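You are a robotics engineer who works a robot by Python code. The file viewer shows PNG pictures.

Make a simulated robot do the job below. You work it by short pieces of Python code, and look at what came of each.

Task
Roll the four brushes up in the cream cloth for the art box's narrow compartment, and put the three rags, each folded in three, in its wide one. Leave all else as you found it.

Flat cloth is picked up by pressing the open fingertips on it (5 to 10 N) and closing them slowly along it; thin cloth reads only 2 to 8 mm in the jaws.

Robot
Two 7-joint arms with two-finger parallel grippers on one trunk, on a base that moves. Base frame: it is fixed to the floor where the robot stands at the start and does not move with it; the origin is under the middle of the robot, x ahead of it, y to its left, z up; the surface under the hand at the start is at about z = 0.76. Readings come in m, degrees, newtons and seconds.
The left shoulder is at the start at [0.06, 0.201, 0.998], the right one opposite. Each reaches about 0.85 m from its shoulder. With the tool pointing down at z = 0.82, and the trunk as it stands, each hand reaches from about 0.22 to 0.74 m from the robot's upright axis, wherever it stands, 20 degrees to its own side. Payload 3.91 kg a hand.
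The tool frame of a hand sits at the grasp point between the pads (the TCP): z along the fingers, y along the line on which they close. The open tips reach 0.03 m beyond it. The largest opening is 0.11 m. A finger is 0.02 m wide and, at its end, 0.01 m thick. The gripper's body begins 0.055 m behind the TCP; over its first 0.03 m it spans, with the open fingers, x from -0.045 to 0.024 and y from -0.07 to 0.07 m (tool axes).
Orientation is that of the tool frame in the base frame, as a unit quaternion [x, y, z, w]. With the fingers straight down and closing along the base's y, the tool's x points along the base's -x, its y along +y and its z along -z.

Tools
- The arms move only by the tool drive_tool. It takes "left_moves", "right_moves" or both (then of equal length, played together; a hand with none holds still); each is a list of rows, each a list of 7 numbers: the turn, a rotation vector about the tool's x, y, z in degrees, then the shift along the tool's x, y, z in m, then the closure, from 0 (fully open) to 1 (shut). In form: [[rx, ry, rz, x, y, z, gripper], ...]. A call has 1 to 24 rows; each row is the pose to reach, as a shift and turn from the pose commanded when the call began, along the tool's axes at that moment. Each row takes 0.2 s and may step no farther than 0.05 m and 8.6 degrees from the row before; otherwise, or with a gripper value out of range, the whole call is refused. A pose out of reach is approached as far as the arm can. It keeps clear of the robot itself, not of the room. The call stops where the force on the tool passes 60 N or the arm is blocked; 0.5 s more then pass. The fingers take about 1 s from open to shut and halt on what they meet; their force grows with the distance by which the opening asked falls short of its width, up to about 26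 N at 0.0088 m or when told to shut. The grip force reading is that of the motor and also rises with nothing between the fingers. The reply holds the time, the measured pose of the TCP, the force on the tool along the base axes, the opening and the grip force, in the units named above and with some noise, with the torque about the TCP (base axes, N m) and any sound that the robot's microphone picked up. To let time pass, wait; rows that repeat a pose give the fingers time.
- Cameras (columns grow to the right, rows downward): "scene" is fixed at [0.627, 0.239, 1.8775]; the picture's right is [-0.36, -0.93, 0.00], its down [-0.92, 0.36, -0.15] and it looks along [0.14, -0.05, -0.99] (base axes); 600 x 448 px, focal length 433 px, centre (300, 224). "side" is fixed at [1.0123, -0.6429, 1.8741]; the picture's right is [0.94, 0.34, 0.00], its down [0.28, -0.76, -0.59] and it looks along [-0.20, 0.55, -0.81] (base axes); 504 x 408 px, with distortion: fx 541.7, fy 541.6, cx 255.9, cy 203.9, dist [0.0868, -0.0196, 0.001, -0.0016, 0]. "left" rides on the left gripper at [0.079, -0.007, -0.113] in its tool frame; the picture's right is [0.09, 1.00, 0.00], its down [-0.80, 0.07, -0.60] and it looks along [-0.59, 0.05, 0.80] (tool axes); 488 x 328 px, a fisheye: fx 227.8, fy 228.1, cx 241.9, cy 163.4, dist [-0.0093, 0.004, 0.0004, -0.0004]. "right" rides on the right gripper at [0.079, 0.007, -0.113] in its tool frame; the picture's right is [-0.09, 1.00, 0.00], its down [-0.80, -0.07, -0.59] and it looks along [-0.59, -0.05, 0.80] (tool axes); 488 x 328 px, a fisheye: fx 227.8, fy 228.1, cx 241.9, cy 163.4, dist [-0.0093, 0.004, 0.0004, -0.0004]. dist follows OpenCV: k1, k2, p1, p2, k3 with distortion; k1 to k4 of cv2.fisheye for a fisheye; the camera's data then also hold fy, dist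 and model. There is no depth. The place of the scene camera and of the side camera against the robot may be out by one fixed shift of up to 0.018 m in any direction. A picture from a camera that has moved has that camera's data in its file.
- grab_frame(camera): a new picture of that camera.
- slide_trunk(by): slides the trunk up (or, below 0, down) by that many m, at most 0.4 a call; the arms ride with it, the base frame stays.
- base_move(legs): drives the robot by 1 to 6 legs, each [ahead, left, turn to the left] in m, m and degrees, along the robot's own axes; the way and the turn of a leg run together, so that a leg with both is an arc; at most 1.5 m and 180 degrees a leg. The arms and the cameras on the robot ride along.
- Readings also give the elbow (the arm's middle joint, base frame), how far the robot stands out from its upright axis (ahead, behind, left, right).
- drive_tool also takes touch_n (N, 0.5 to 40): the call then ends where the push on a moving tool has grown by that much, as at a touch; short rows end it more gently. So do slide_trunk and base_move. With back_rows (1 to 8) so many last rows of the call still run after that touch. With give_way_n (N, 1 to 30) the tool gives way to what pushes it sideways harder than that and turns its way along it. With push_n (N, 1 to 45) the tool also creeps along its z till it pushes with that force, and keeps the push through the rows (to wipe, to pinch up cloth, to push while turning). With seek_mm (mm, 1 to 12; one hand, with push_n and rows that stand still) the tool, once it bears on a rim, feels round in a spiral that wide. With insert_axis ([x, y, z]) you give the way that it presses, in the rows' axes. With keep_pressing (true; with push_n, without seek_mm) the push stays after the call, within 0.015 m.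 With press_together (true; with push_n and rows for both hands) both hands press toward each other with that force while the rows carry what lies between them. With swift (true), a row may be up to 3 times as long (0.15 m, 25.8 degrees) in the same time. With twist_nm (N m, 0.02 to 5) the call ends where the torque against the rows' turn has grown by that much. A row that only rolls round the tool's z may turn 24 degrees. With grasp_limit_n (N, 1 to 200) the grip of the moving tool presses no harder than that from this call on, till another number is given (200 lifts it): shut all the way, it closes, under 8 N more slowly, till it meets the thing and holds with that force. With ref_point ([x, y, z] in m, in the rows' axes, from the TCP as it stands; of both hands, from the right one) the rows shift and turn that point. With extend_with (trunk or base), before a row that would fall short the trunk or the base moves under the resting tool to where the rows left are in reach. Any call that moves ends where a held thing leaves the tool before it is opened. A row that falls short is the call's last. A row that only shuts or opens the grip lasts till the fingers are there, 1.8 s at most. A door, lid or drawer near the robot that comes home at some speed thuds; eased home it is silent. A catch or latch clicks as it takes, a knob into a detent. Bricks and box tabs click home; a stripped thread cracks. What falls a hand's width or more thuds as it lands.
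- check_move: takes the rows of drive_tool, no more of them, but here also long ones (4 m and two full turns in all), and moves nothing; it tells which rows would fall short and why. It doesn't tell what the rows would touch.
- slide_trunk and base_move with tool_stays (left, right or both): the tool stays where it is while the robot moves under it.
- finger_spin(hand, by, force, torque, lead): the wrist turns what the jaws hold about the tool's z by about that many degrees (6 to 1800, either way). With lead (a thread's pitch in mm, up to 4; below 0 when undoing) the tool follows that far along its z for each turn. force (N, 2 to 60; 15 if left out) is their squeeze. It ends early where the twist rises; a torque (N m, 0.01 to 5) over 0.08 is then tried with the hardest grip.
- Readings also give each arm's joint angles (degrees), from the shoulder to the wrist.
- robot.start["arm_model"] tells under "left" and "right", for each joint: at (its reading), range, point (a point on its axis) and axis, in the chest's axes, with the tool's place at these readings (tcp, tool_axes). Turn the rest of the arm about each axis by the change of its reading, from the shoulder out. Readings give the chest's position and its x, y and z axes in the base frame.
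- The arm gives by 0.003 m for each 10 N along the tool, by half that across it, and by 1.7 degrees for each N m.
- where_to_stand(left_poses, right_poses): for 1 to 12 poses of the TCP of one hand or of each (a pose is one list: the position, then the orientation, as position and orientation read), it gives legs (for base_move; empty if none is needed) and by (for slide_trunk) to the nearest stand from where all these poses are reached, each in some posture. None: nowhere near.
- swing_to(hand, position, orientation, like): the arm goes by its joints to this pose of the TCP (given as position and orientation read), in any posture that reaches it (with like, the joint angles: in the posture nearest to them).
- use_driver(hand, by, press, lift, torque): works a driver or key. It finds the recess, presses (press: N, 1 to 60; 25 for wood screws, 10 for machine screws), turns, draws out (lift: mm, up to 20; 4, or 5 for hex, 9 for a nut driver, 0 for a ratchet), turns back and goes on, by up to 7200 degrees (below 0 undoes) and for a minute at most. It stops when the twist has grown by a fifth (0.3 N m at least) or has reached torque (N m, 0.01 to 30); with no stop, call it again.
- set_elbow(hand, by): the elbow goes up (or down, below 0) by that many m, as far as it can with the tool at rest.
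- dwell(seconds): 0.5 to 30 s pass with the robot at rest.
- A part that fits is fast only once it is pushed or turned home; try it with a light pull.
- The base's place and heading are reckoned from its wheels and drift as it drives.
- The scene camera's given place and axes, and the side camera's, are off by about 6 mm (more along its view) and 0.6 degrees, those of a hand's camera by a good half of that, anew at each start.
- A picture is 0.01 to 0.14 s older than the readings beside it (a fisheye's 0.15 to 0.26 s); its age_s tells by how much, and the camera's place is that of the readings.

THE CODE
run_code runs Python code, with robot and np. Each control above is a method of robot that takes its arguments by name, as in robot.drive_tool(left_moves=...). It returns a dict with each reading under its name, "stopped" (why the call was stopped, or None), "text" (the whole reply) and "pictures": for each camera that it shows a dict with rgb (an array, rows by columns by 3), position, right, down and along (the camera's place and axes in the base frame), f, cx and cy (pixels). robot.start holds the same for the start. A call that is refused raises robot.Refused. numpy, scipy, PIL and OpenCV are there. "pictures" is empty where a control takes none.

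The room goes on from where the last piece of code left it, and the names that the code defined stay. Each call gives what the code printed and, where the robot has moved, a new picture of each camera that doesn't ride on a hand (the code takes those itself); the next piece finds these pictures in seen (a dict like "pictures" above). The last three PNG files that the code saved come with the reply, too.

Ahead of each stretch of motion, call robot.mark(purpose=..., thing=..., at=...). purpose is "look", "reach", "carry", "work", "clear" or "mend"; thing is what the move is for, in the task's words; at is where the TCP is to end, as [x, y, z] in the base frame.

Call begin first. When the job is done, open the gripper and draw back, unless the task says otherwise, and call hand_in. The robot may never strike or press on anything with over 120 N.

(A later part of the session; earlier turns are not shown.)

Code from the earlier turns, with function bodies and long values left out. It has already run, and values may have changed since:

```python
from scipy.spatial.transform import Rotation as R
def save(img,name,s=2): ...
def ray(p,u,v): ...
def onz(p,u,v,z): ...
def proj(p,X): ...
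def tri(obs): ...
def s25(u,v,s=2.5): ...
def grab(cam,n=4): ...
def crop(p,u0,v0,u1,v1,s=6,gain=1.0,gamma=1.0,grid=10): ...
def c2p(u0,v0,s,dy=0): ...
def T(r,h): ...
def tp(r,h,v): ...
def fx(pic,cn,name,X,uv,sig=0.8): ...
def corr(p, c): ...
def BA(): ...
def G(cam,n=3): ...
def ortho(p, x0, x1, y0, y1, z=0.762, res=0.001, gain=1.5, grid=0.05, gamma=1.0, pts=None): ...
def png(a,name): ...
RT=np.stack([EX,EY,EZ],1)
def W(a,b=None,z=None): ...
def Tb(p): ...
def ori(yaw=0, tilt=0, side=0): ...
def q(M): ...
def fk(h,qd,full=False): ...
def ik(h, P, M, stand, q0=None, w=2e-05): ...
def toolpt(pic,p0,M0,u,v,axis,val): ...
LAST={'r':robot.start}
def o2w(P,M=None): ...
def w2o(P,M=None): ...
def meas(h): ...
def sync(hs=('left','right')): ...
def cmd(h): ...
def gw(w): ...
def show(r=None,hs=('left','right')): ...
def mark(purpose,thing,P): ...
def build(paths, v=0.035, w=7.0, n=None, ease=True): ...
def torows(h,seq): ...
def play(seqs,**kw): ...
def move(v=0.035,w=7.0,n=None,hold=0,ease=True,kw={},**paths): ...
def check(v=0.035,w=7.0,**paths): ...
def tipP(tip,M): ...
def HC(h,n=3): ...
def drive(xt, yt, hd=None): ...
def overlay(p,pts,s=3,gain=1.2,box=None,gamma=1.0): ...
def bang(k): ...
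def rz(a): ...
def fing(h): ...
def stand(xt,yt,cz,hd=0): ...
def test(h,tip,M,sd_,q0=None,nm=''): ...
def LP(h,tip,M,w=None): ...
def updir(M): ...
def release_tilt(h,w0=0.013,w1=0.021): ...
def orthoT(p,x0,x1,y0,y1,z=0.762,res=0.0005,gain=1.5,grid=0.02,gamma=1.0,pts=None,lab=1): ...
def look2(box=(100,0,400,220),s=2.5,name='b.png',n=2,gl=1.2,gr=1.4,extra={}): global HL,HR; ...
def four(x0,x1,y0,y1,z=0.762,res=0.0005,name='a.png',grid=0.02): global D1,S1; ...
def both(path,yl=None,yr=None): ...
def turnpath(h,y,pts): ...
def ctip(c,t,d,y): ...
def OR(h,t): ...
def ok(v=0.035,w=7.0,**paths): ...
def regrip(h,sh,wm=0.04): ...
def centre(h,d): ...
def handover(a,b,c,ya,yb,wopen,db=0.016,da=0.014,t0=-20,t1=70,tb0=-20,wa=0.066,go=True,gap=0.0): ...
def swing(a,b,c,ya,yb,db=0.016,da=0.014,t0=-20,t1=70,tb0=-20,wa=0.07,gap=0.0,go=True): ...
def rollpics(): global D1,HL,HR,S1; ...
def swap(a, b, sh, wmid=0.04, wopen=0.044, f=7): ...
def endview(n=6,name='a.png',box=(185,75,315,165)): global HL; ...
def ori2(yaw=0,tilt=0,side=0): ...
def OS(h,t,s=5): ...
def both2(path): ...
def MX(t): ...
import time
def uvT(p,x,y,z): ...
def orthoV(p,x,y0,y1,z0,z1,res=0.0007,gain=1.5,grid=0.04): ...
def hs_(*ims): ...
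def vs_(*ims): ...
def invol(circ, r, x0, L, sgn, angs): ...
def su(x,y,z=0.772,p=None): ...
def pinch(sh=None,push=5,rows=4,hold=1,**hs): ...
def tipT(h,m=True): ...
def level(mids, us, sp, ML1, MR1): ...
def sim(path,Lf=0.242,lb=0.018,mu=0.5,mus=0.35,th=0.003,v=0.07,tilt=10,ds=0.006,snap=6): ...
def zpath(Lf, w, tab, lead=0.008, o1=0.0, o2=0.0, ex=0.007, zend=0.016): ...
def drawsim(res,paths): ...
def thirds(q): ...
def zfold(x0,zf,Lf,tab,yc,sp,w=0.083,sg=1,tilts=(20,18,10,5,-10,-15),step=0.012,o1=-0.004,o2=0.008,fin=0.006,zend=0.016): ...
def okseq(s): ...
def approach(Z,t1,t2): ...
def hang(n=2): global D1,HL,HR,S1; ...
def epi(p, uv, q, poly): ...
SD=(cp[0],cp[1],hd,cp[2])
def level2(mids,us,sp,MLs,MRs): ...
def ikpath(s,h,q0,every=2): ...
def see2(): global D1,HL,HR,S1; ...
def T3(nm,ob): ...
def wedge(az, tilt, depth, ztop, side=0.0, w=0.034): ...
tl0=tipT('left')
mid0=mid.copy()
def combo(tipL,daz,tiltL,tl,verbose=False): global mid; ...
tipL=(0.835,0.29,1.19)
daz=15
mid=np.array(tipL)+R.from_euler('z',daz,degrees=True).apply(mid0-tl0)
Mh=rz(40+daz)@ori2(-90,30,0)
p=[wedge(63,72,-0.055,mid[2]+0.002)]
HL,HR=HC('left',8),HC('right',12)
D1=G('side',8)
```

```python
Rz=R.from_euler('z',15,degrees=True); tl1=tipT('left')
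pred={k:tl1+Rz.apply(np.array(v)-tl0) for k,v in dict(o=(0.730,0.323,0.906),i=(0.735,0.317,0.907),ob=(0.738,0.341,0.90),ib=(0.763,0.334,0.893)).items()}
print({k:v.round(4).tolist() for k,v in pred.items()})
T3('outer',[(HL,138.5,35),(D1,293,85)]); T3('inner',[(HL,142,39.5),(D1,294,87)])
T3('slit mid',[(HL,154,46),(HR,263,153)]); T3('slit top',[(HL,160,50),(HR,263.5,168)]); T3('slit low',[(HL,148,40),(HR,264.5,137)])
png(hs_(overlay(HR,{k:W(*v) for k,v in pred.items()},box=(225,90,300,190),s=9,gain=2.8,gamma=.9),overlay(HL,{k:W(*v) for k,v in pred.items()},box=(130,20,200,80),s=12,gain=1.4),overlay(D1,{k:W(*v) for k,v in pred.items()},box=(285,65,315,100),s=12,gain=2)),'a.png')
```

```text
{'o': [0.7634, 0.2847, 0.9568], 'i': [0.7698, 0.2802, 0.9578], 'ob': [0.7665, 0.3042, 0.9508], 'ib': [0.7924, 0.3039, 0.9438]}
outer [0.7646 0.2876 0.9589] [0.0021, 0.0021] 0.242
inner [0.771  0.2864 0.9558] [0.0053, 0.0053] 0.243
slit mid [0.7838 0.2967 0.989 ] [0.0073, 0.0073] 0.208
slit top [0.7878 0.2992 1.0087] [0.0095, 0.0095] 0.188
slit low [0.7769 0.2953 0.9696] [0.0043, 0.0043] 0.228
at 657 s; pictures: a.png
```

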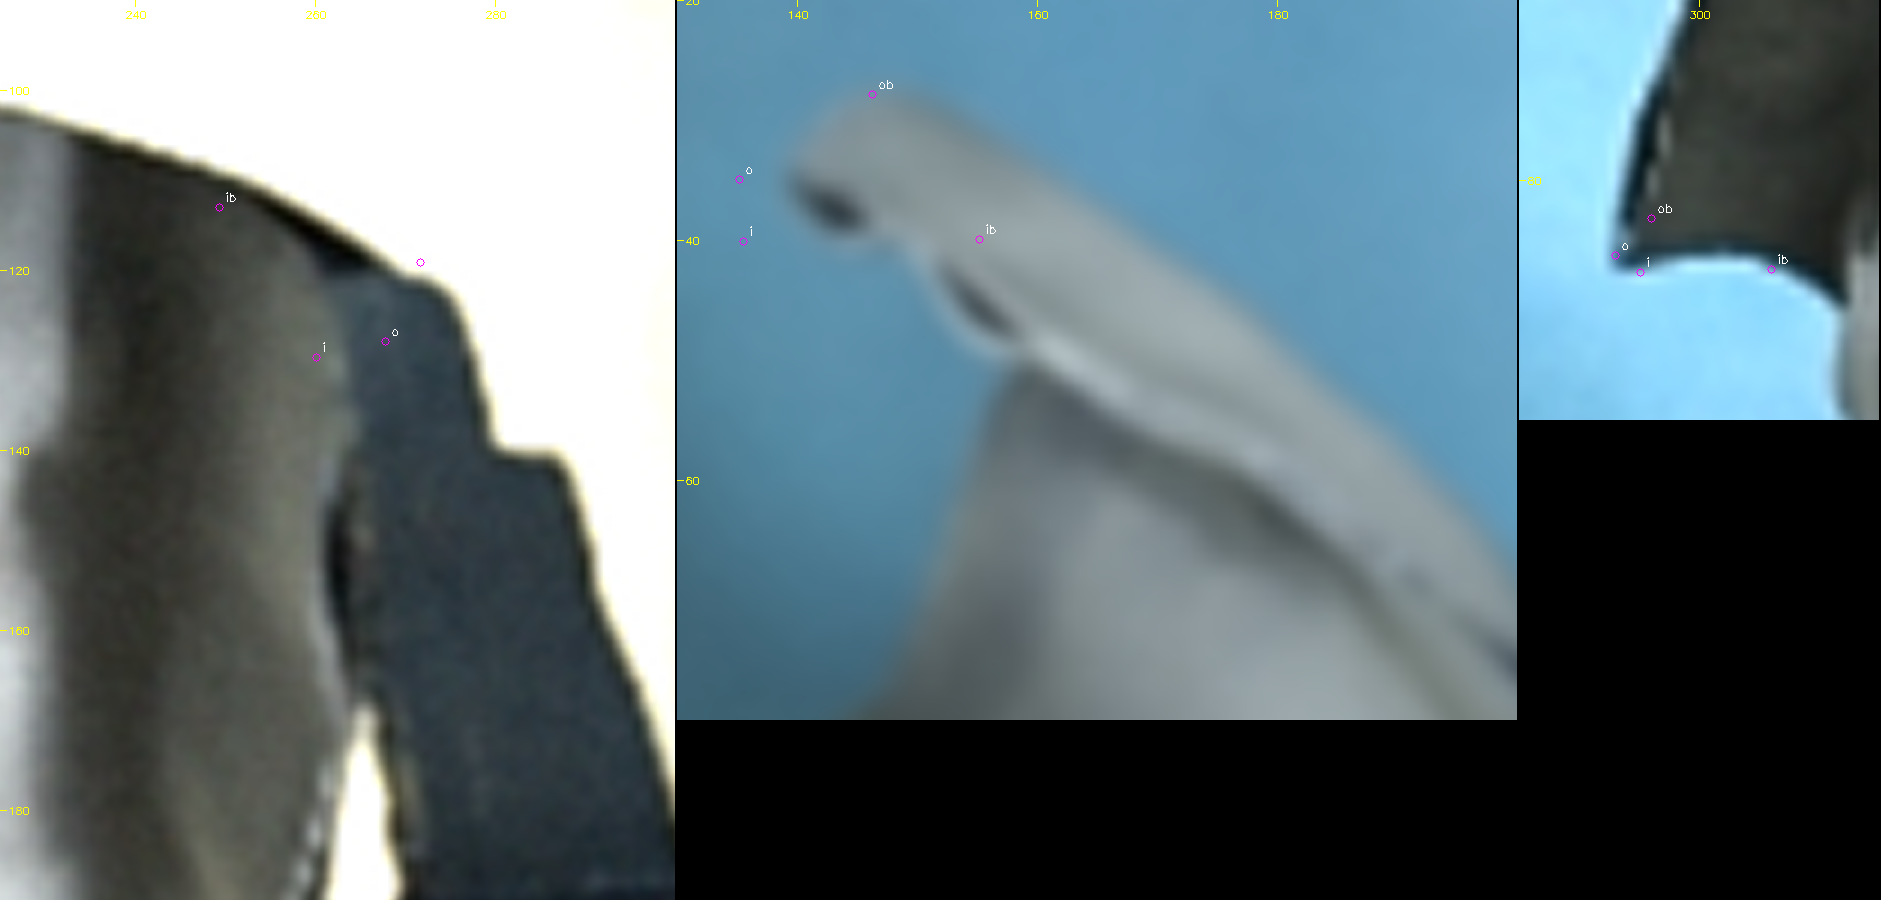

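```python
mid=np.array([0.767,0.285,0.957]); print(proj(HR,W(*mid)))
z=mid[2]
p=[wedge(62,74,-0.012,z-0.011),wedge(62,74,0.026,z-0.0165)]
if ok(right=p,v=0.014): move(right=p,v=0.014); show(hs=('right',))
time.sleep(0.6)
def see3():
    global HL,HR,D1
    HL,HR=HC('left',6),HC('right',8); D1=G('side',8)
    png(hs_(crop(HL,105,10,205,90,s=8,gain=1.6,gamma=1.0,grid=10),crop(HR,200,85,310,195,s=7,gain=2.6,gamma=.85,grid=10)),'b.png')
    png(crop(D1,270,50,335,125,s=11,gain=2.0,gamma=.9,grid=10),'a.png')
see3()
```

```text
[[264.54419071 128.07091678]]
8 rows: every row is in reach
t 658.8 stopped: None | base [0.2337, 0.1849, 4.4] chest z 1.0169
  right tip(T) [0.7973 0.2953 0.9309] z [ 0.45  0.85 -0.28] F [-0.2, 0.7, -0.2] w 0.034 g 0.0 q [-18, 50, -2, 103, 120, 40, -163]
  > right joints allow a turn about the tool's z of: [360.0, -20.0]
at 659 s; pictures: scene, side, b.png, a.png
```

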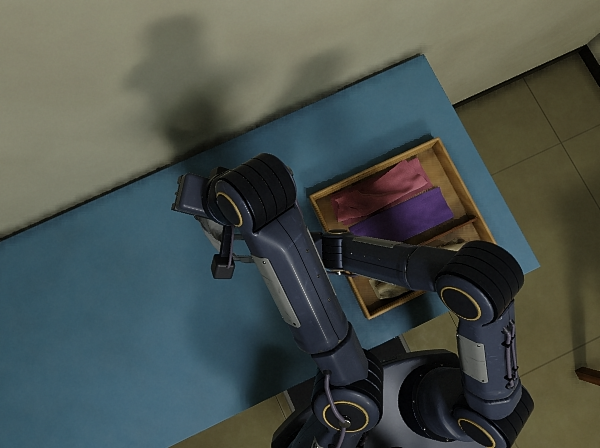

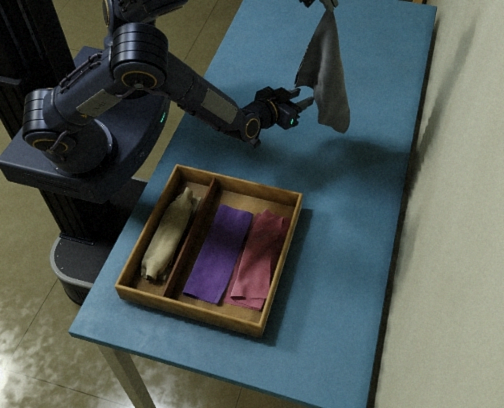

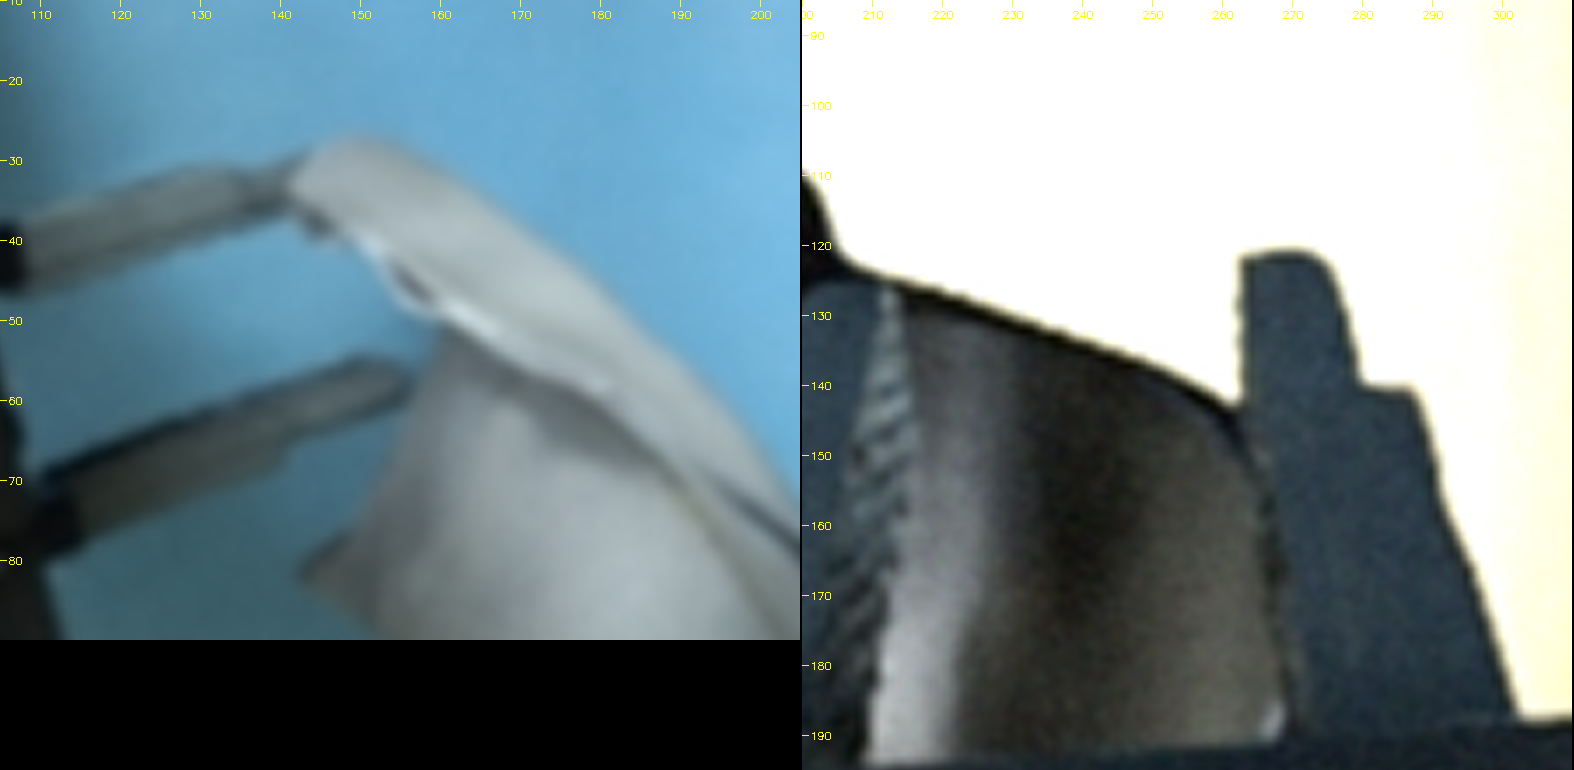

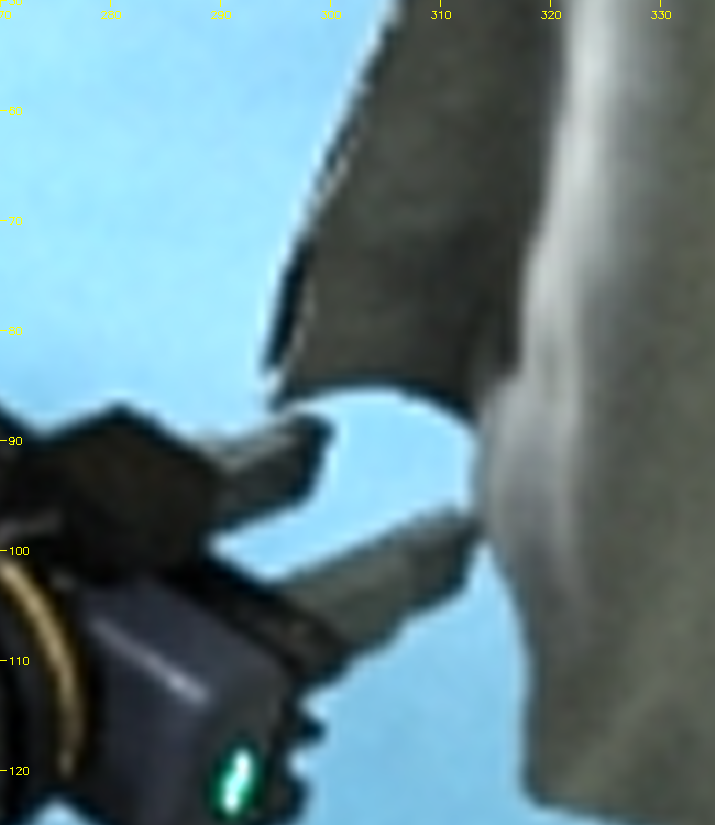

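```python
def lf(pose,w=0.034):
    P,M,_=pose; return [P+M@np.array([-0.01,w/2+0.005,0.03-d]) for d in(0,0.026)]
for s_ in (0,-0.005,-0.008): print(s_,proj(HL,np.array(lf(wedge(62,74,0.026,z-0.004,s_)))).round(1).tolist())
p=[wedge(62,74,0.028,z-0.013,-0.0065),wedge(62,74,0.028,z+0.008,-0.0065)]
if ok(right=p,v=0.006): move(right=p,v=0.006); show(hs=('right',))
time.sleep(0.8)
see3()
```

```text
0 [[153.2, 32.4], [137.6, 36.6]]
-0.005 [[153.7, 35.5], [138.1, 39.7]]
-0.008 [[153.9, 37.4], [138.4, 41.7]]
6 rows: every row is in reach
t 660.8 stopped: None | base [0.2337, 0.1849, 4.4] chest z 1.0169
  right tip(T) [0.8037 0.294  0.9558] z [ 0.45  0.85 -0.28] F [-0.3, 1.0, 0.0] w 0.034 g 0.1 q [-18, 47, -1, 102, 116, 37, -157]
  > right joints allow a turn about the tool's z of: [360.0, -20.0]
at 661 s; pictures: scene, side, b.png, a.png
```

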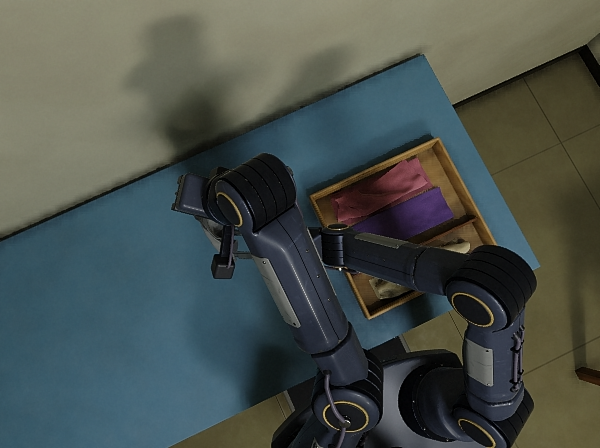

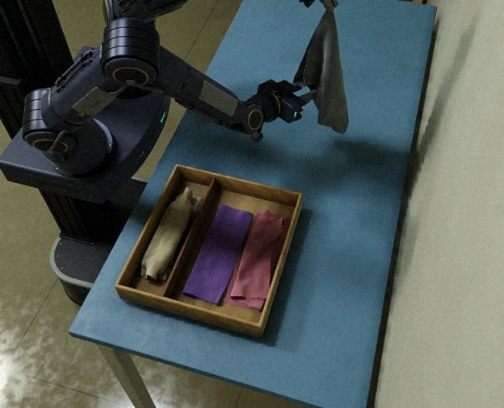

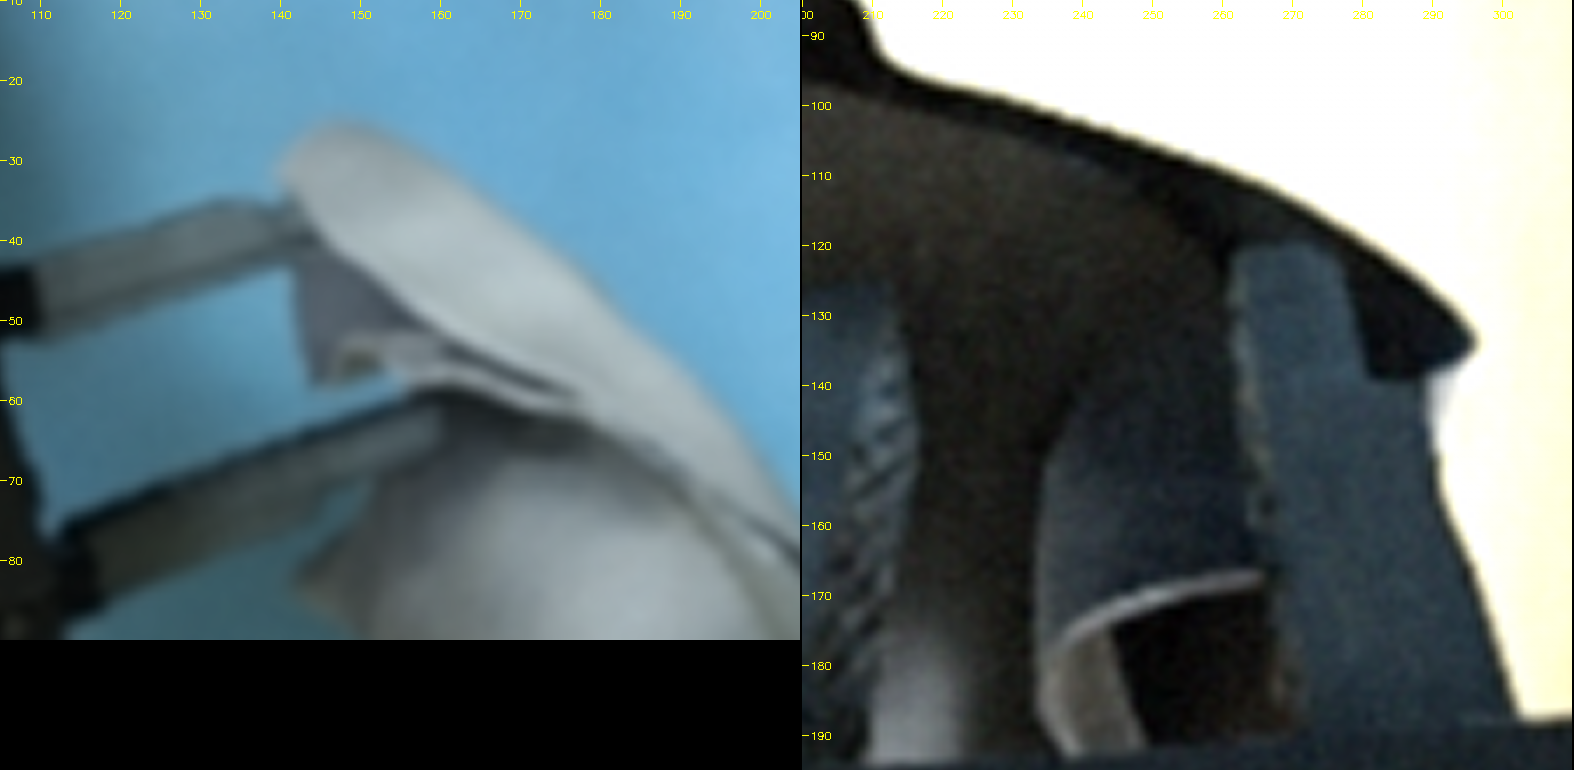

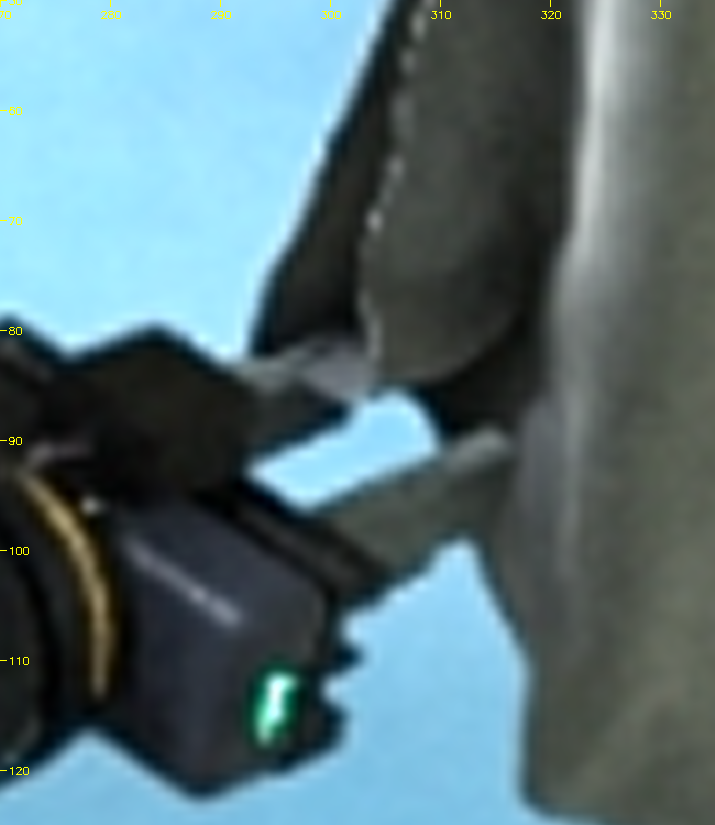

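```python
P,M=cmd('right')
p=[(P+M@np.array([0,0.012,-0.002]),M,0.054)]
move(right=p,n=4,hold=1); show(hs=('right',))
time.sleep(1.2)
see3()
```

```text
t 662.4 stopped: None | base [0.2337, 0.1849, 4.4] chest z 1.0169
  right tip(T) [0.7927 0.298  0.9565] z [ 0.45  0.85 -0.28] F [0.0, 0.6, -0.3] w 0.0545 g 0.0 q [-19, 46, -1, 104, 120, 37, -160]
  > right joints allow a turn about the tool's z of: [360.0, -20.0]
at 663 s; pictures: scene, side, b.png, a.png
```

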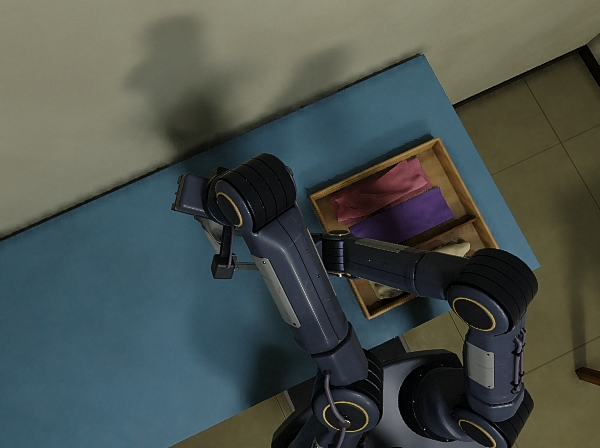

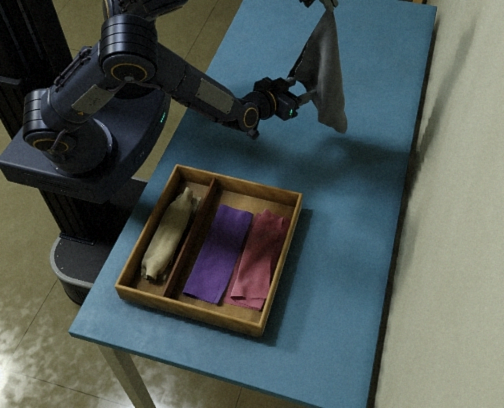

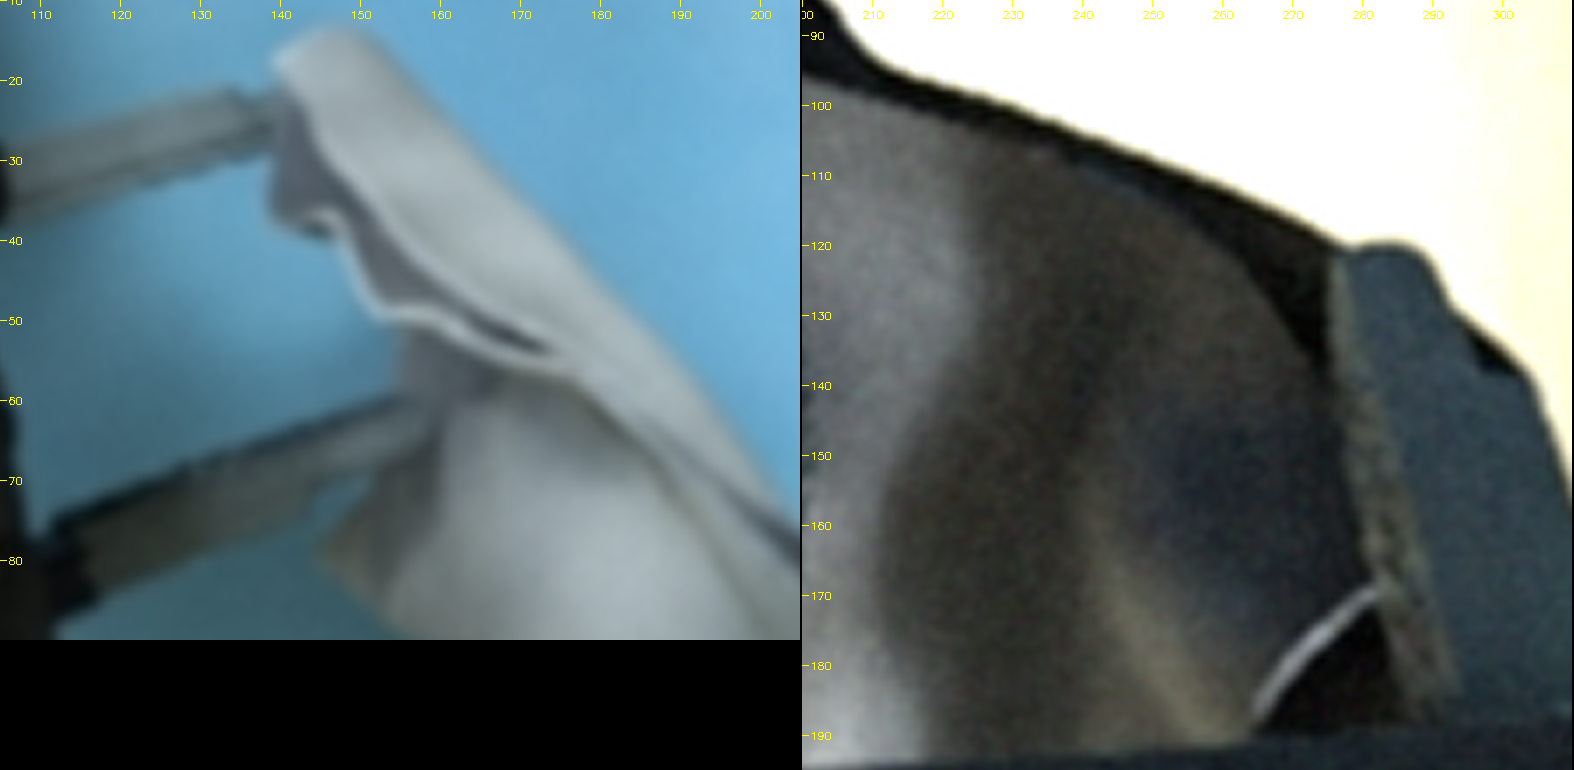

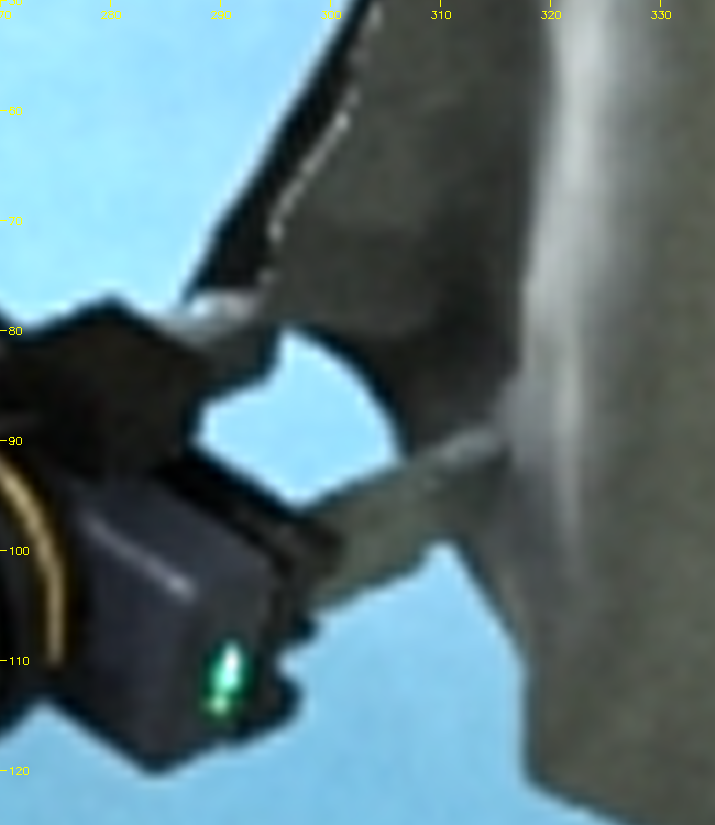

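```python
HL,HR=HC('left',20),HC('right',20); D1=G('side',24)
P,M=meas('right'); w=LAST['r']['right_width']/2
F={'ti':P+M@[-.01,w,.03],'to':P+M@[-.01,w+.01,.03],'bi':P+M@[.01,w,.03],'ti2':P+M@[-.01,w,.005],'to2':P+M@[-.01,w+.01,.005],'rt':P+M@[-.01,-w,.03]}
png(hs_(overlay(HL,F,box=(125,5,180,65),s=15,gain=1.5,gamma=1.2),overlay(D1,F,box=(275,55,315,95),s=17,gain=2.3,gamma=.9)),'a.png')
png(overlay(HR,F,box=(235,100,320,195),s=9,gain=3.5,gamma=.85),'b.png')
for nm,ob in (('edge at finger',[(HL,139.5,28),(HR,282,169.5)]),('edge bulge',[(HL,139,36),(HR,272,177)]),('edge2',[(HL,143,39),(HR,265,188)])):
    X,e=tri(ob); print(nm,(M.T@(X-P-0.03*M[:,2])).round(4),e)
```

```text
edge at finger [-0.0151  0.029  -0.0247] [0.0006, 0.0006]
edge bulge [-0.0179  0.0199 -0.0286] [0.0012, 0.0012]
edge2 [-0.0284  0.015  -0.0277] [0.0011, 0.0011]
at 663 s; pictures: a.png, b.png
```

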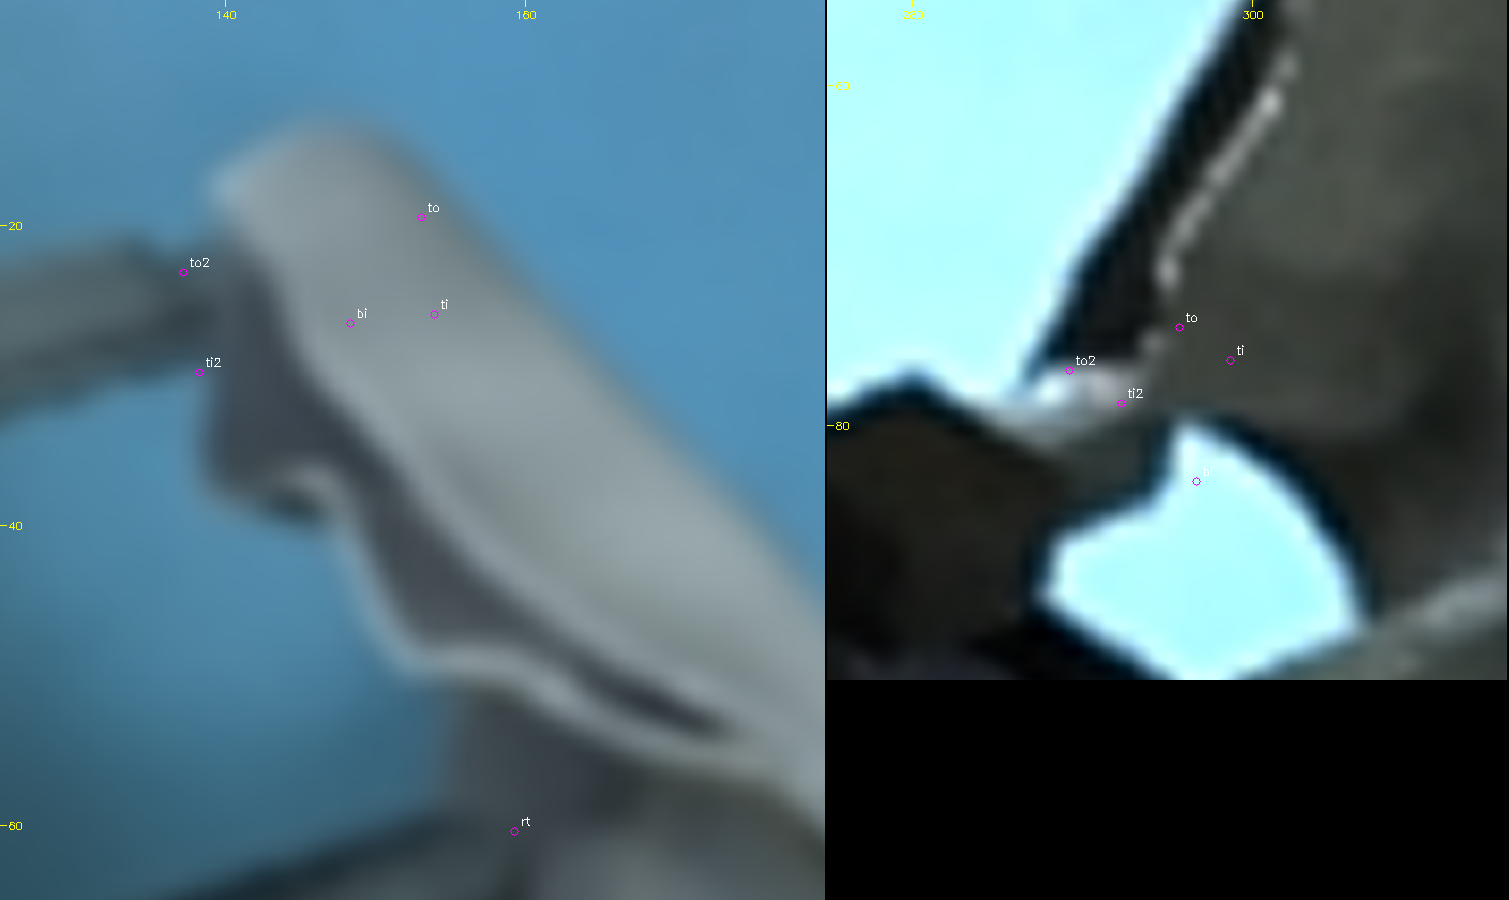

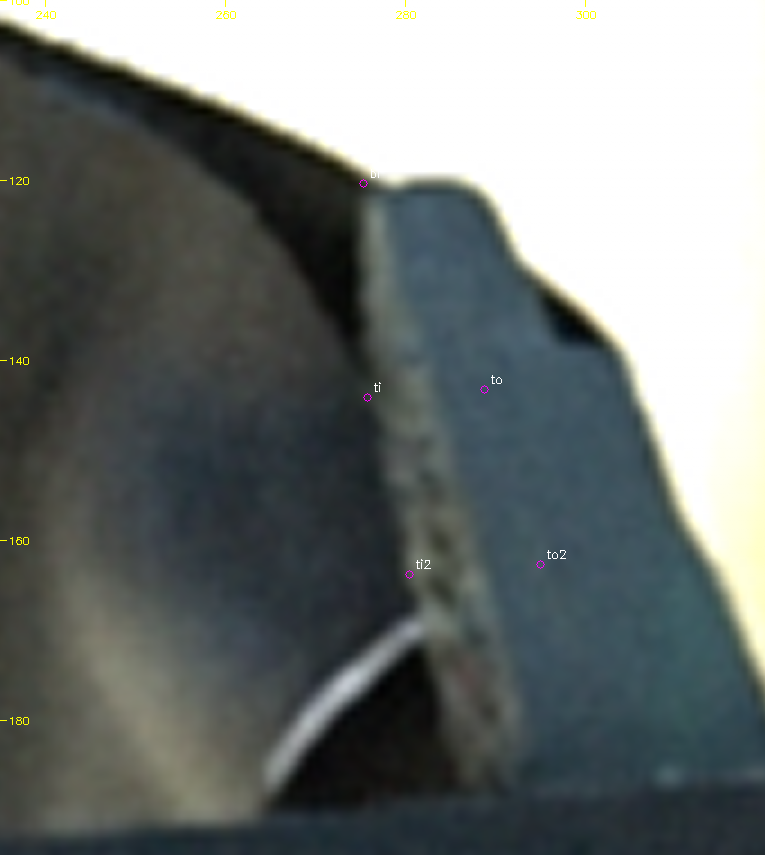

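```python
X,e=tri([(HL,138.5,17),(HR,305,139)]); print('outer',(M.T@(X-P-0.03*M[:,2])).round(4),e)
P,M=cmd('right'); tp=P+0.03*M[:,2]; M2=rz(63)@ori2(0,78,0)
tp2=tp+M@np.array([0.0,0.008,0.004])+np.array([0,0,-0.004])
p=[LP('right',tuple(Tb(tp2)),M2,None)]
if ok(right=p,v=0.004): move(right=p,v=0.004); show(hs=('right',))
time.sleep(1.2)
def see4():
    global HL,HR,D1
    HL,HR=HC('left',8),HC('right',10); D1=G('side',10)
    P,M=meas('right'); w=LAST['r']['right_width']/2
    F={'ti':P+M@[-.01,w,.03],'to':P+M@[-.01,w+.01,.03],'ti2':P+M@[-.01,w,.005],'rt':P+M@[-.01,-w,.03]}
    png(hs_(overlay(HL,F,box=(115,0,190,80),s=10,gain=1.5,gamma=1.1),overlay(HR,F,box=(195,95,325,195),s=6.5,gain=3.2,gamma=.85)),'b.png')
    png(overlay(D1,F,box=(270,50,325,105),s=12,gain=2.3,gamma=.9),'a.png')
see4()
```

```text
outer [ 0.0028  0.0455 -0.0165] [0.0002, 0.0002]
4 rows: every row is in reach
t 664.4 stopped: None | base [0.2337, 0.1849, 4.4] chest z 1.0167
  right tip(T) [0.7878 0.305  0.951 ] z [ 0.44  0.87 -0.21] F [0.0, 0.6, 0.0] w 0.0545 g 0.0 q [-17, 49, 0, 105, 122, 43, -165]
  > right joints allow a turn about the tool's z of: [360.0, -20.0]
at 665 s; pictures: scene, side, b.png, a.png
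```

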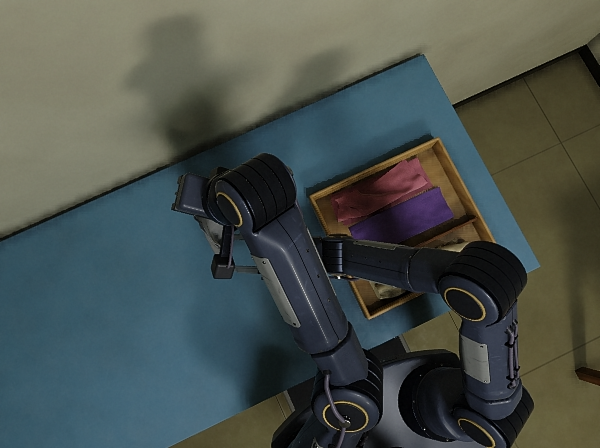

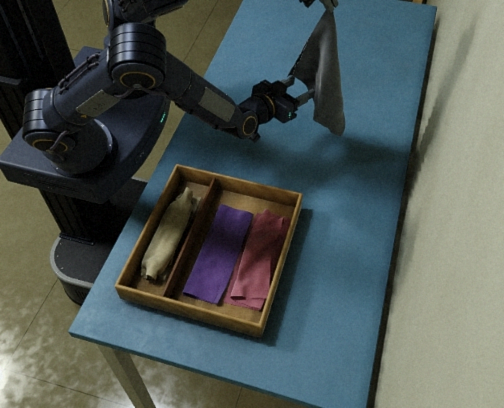

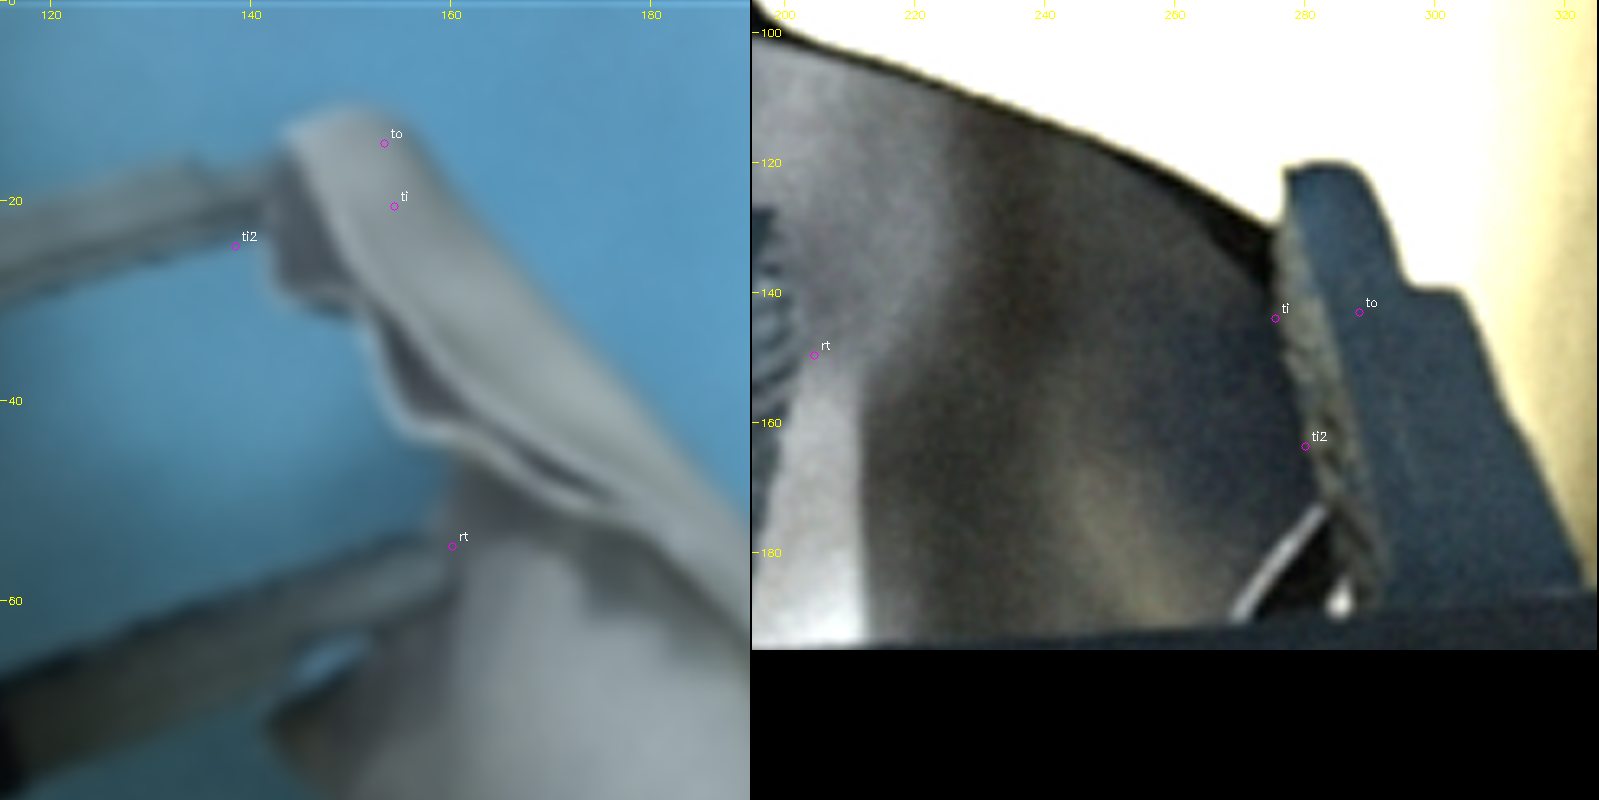

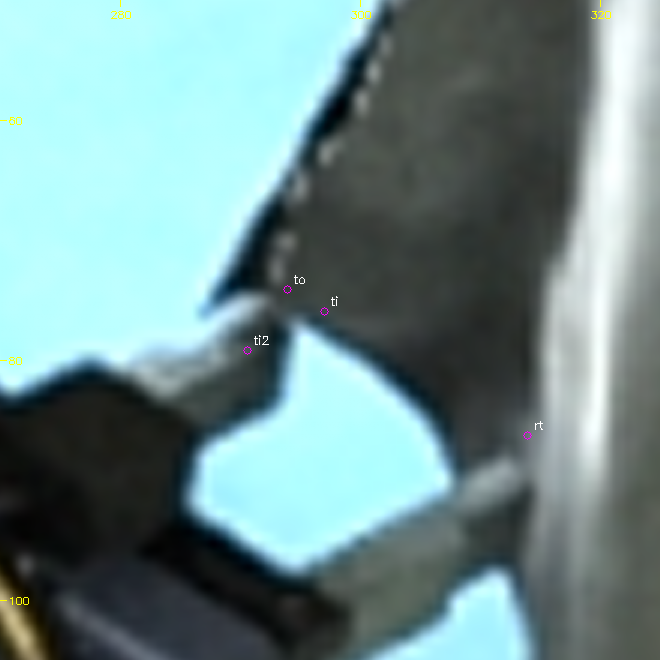

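```python
P,M=meas('right'); tp=P+0.03*M[:,2]
poly=[(293,86),(297,87.7),(301,90.3),(305,94),(307.5,98),(308,100.5)]
for uv in((274,137),(268,131),(262,124),(250,118),(238,113),(225,108)):
    X,d=epi(HR,uv,D1,poly); print(uv,(M.T@(W(*X)-tp)).round(4),d)
for nm,ob in (('edge at finger',[(HL,142,25),(HR,283,173)]),('edge bulge',[(HL,143,29),(HR,276,181)]),('edge2',[(HL,148,31),(HR,270,189)]),('outer',[(HL,143,13.5),(D1,287,86)])):
    X,e=tri(ob); print(nm,(M.T@(X-tp)).round(4),e)
png(np.hstack([crop(HL,100,0,260,130,s=5,gain=1.4,gamma=1.0,grid=10),crop(D1,270,0,360,145,s=4.48,gain=2,gamma=.9,grid=10)[:650]]) if False else hs_(crop(HL,100,0,260,130,s=5,gain=1.4,gamma=1.0,grid=10),crop(D1,270,0,360,145,s=5,gain=2,gamma=.9,grid=10)),'a.png')
```

```text
(274, 137) [ 0.0072  0.0242 -0.0188] 1.6
(268, 131) [ 0.0101  0.0206 -0.0157] 0.1
(262, 124) [ 0.013   0.0172 -0.0106] 0.1
(250, 118) [ 0.0158  0.0096 -0.0056] 0.0
(238, 113) [ 0.0188  0.0018 -0.0023] 0.1
(225, 108) [ 0.0226 -0.0068 -0.0004] 0.1
edge at finger [-0.0197  0.0277 -0.0233] [0.002, 0.002]
edge bulge [-0.0254  0.0222 -0.0247] [0.0023, 0.0023]
edge2 [-0.0358  0.0181 -0.0216] [0.0023, 0.0023]
outer [ 0.0266  0.0442 -0.0046] [0.0023, 0.0023]
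at 665 s; pictures: a.png
```

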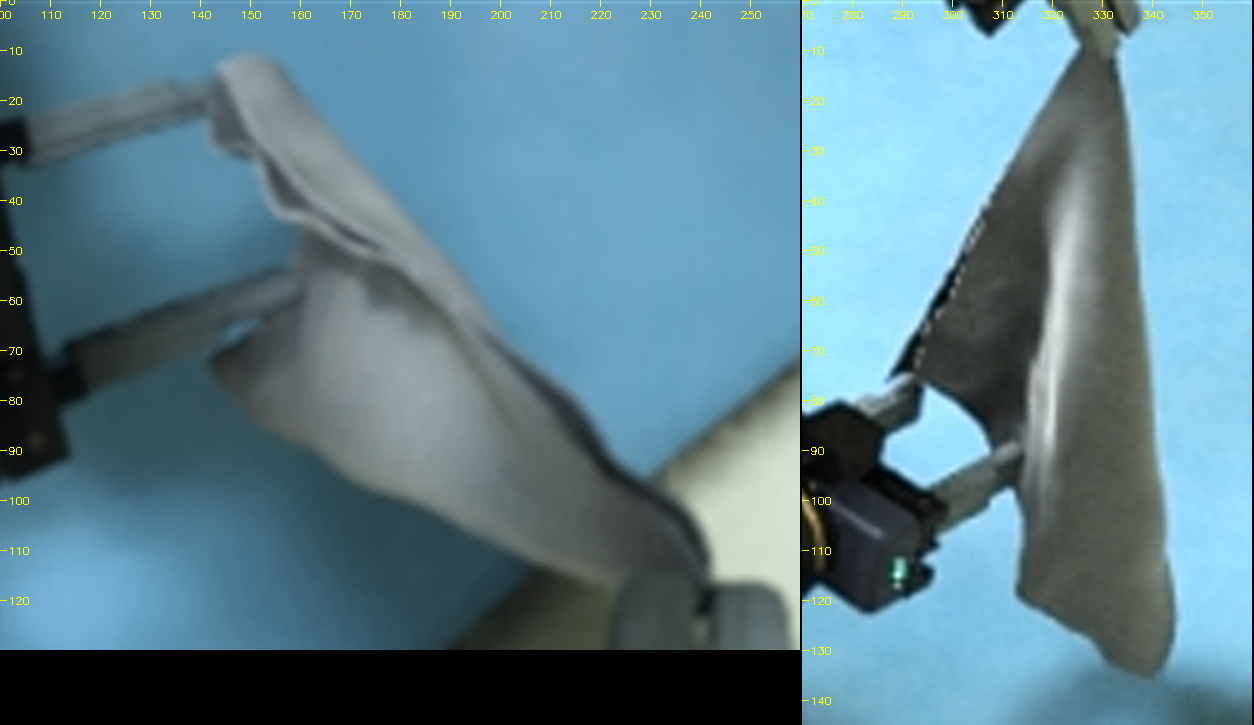

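```python
poly=[(u,v-9.8) for u,v in poly]
for uv in((274,137),(268,131),(262,124),(250,118),(238,113),(225,108)):
    X,d=epi(HR,uv,D1,poly); print(uv,(M.T@(W(*X)-tp)).round(4),d)
X,e=tri([(HL,143,13.5),(D1,287,76)]); print('outer',(M.T@(X-tp)).round(4),e)
print(proj(D1,np.array([tp+M@[-.01,.027,0],tp+M@[.01,.027,0],tp+M@[-.01,-.027,0]])))
```

```text
(274, 137) [-0.0044  0.0263  0.0008] 0.0
(268, 131) [-0.0013  0.0224  0.0052] 0.1
(262, 124) [0.0026 0.0183 0.0099] 0.0
(250, 118) [0.0071 0.0096 0.0129] 0.0
(238, 113) [0.0119 0.0008 0.0132] 0.0
(225, 108) [ 0.0181 -0.0081  0.0106] 0.2
outer [-0.0071  0.0435 -0.0159] [0.0018, 0.0018]
[[297.0355348   75.95904698]
 [295.46740017  82.90877774]
 [313.84016645  86.19828778]]
at 665 s; pictures: none, as the robot has not moved
```

```python
P,M=cmd('right'); tp=P+0.03*M[:,2]; M2=rz(63)@ori2(0,74,0)
tp1=tp+M@np.array([0.0,0.004,0.0])+np.array([0,0,0.013])
tp2=tp+M@np.array([0.0,0.022,-0.002])+np.array([0,0,0.026])
p=[LP('right',tuple(Tb(tp1)),M2,0.064),LP('right',tuple(Tb(tp2)),M2,0.098)]
if ok(right=p,v=0.006): move(right=p,v=0.006,hold=1); show(hs=('right',))
time.sleep(1.5)
def see5():
    global HL,HR,D1
    HL,HR=HC('left',6),HC('right',8); D1=G('side',8)
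    P,M=meas('right'); w=LAST['r']['right_width']/2
    F={'ti':P+M@[-.01,w,.03],'ti2':P+M@[-.01,w,.005],'rt':P+M@[-.01,-w,.03]}
    png(hs_(overlay(HL,F,box=(105,0,250,125),s=5.5,gain=1.5,gamma=1.1),overlay(HR,F,box=(150,70,350,195),s=4,gain=3.0,gamma=.85)),'b.png')
    png(overlay(D1,F,box=(260,0,350,140),s=6.5,gain=2.2,gamma=.9),'a.png')
see5()
```

```text
8 rows: every row is in reach
t 667.0 stopped: None | base [0.2337, 0.1849, 4.4] chest z 1.0167
  right tip(T) [0.7666 0.3131 0.9779] z [ 0.44  0.86 -0.27] F [0.0, 0.7, -0.3] w 0.0975 g 0.1 q [-22, 43, 0, 108, 122, 36, -161]
  > right joints allow a turn about the tool's z of: [360.0, -20.0]
at 669 s; pictures: scene, side, b.png, a.png
```

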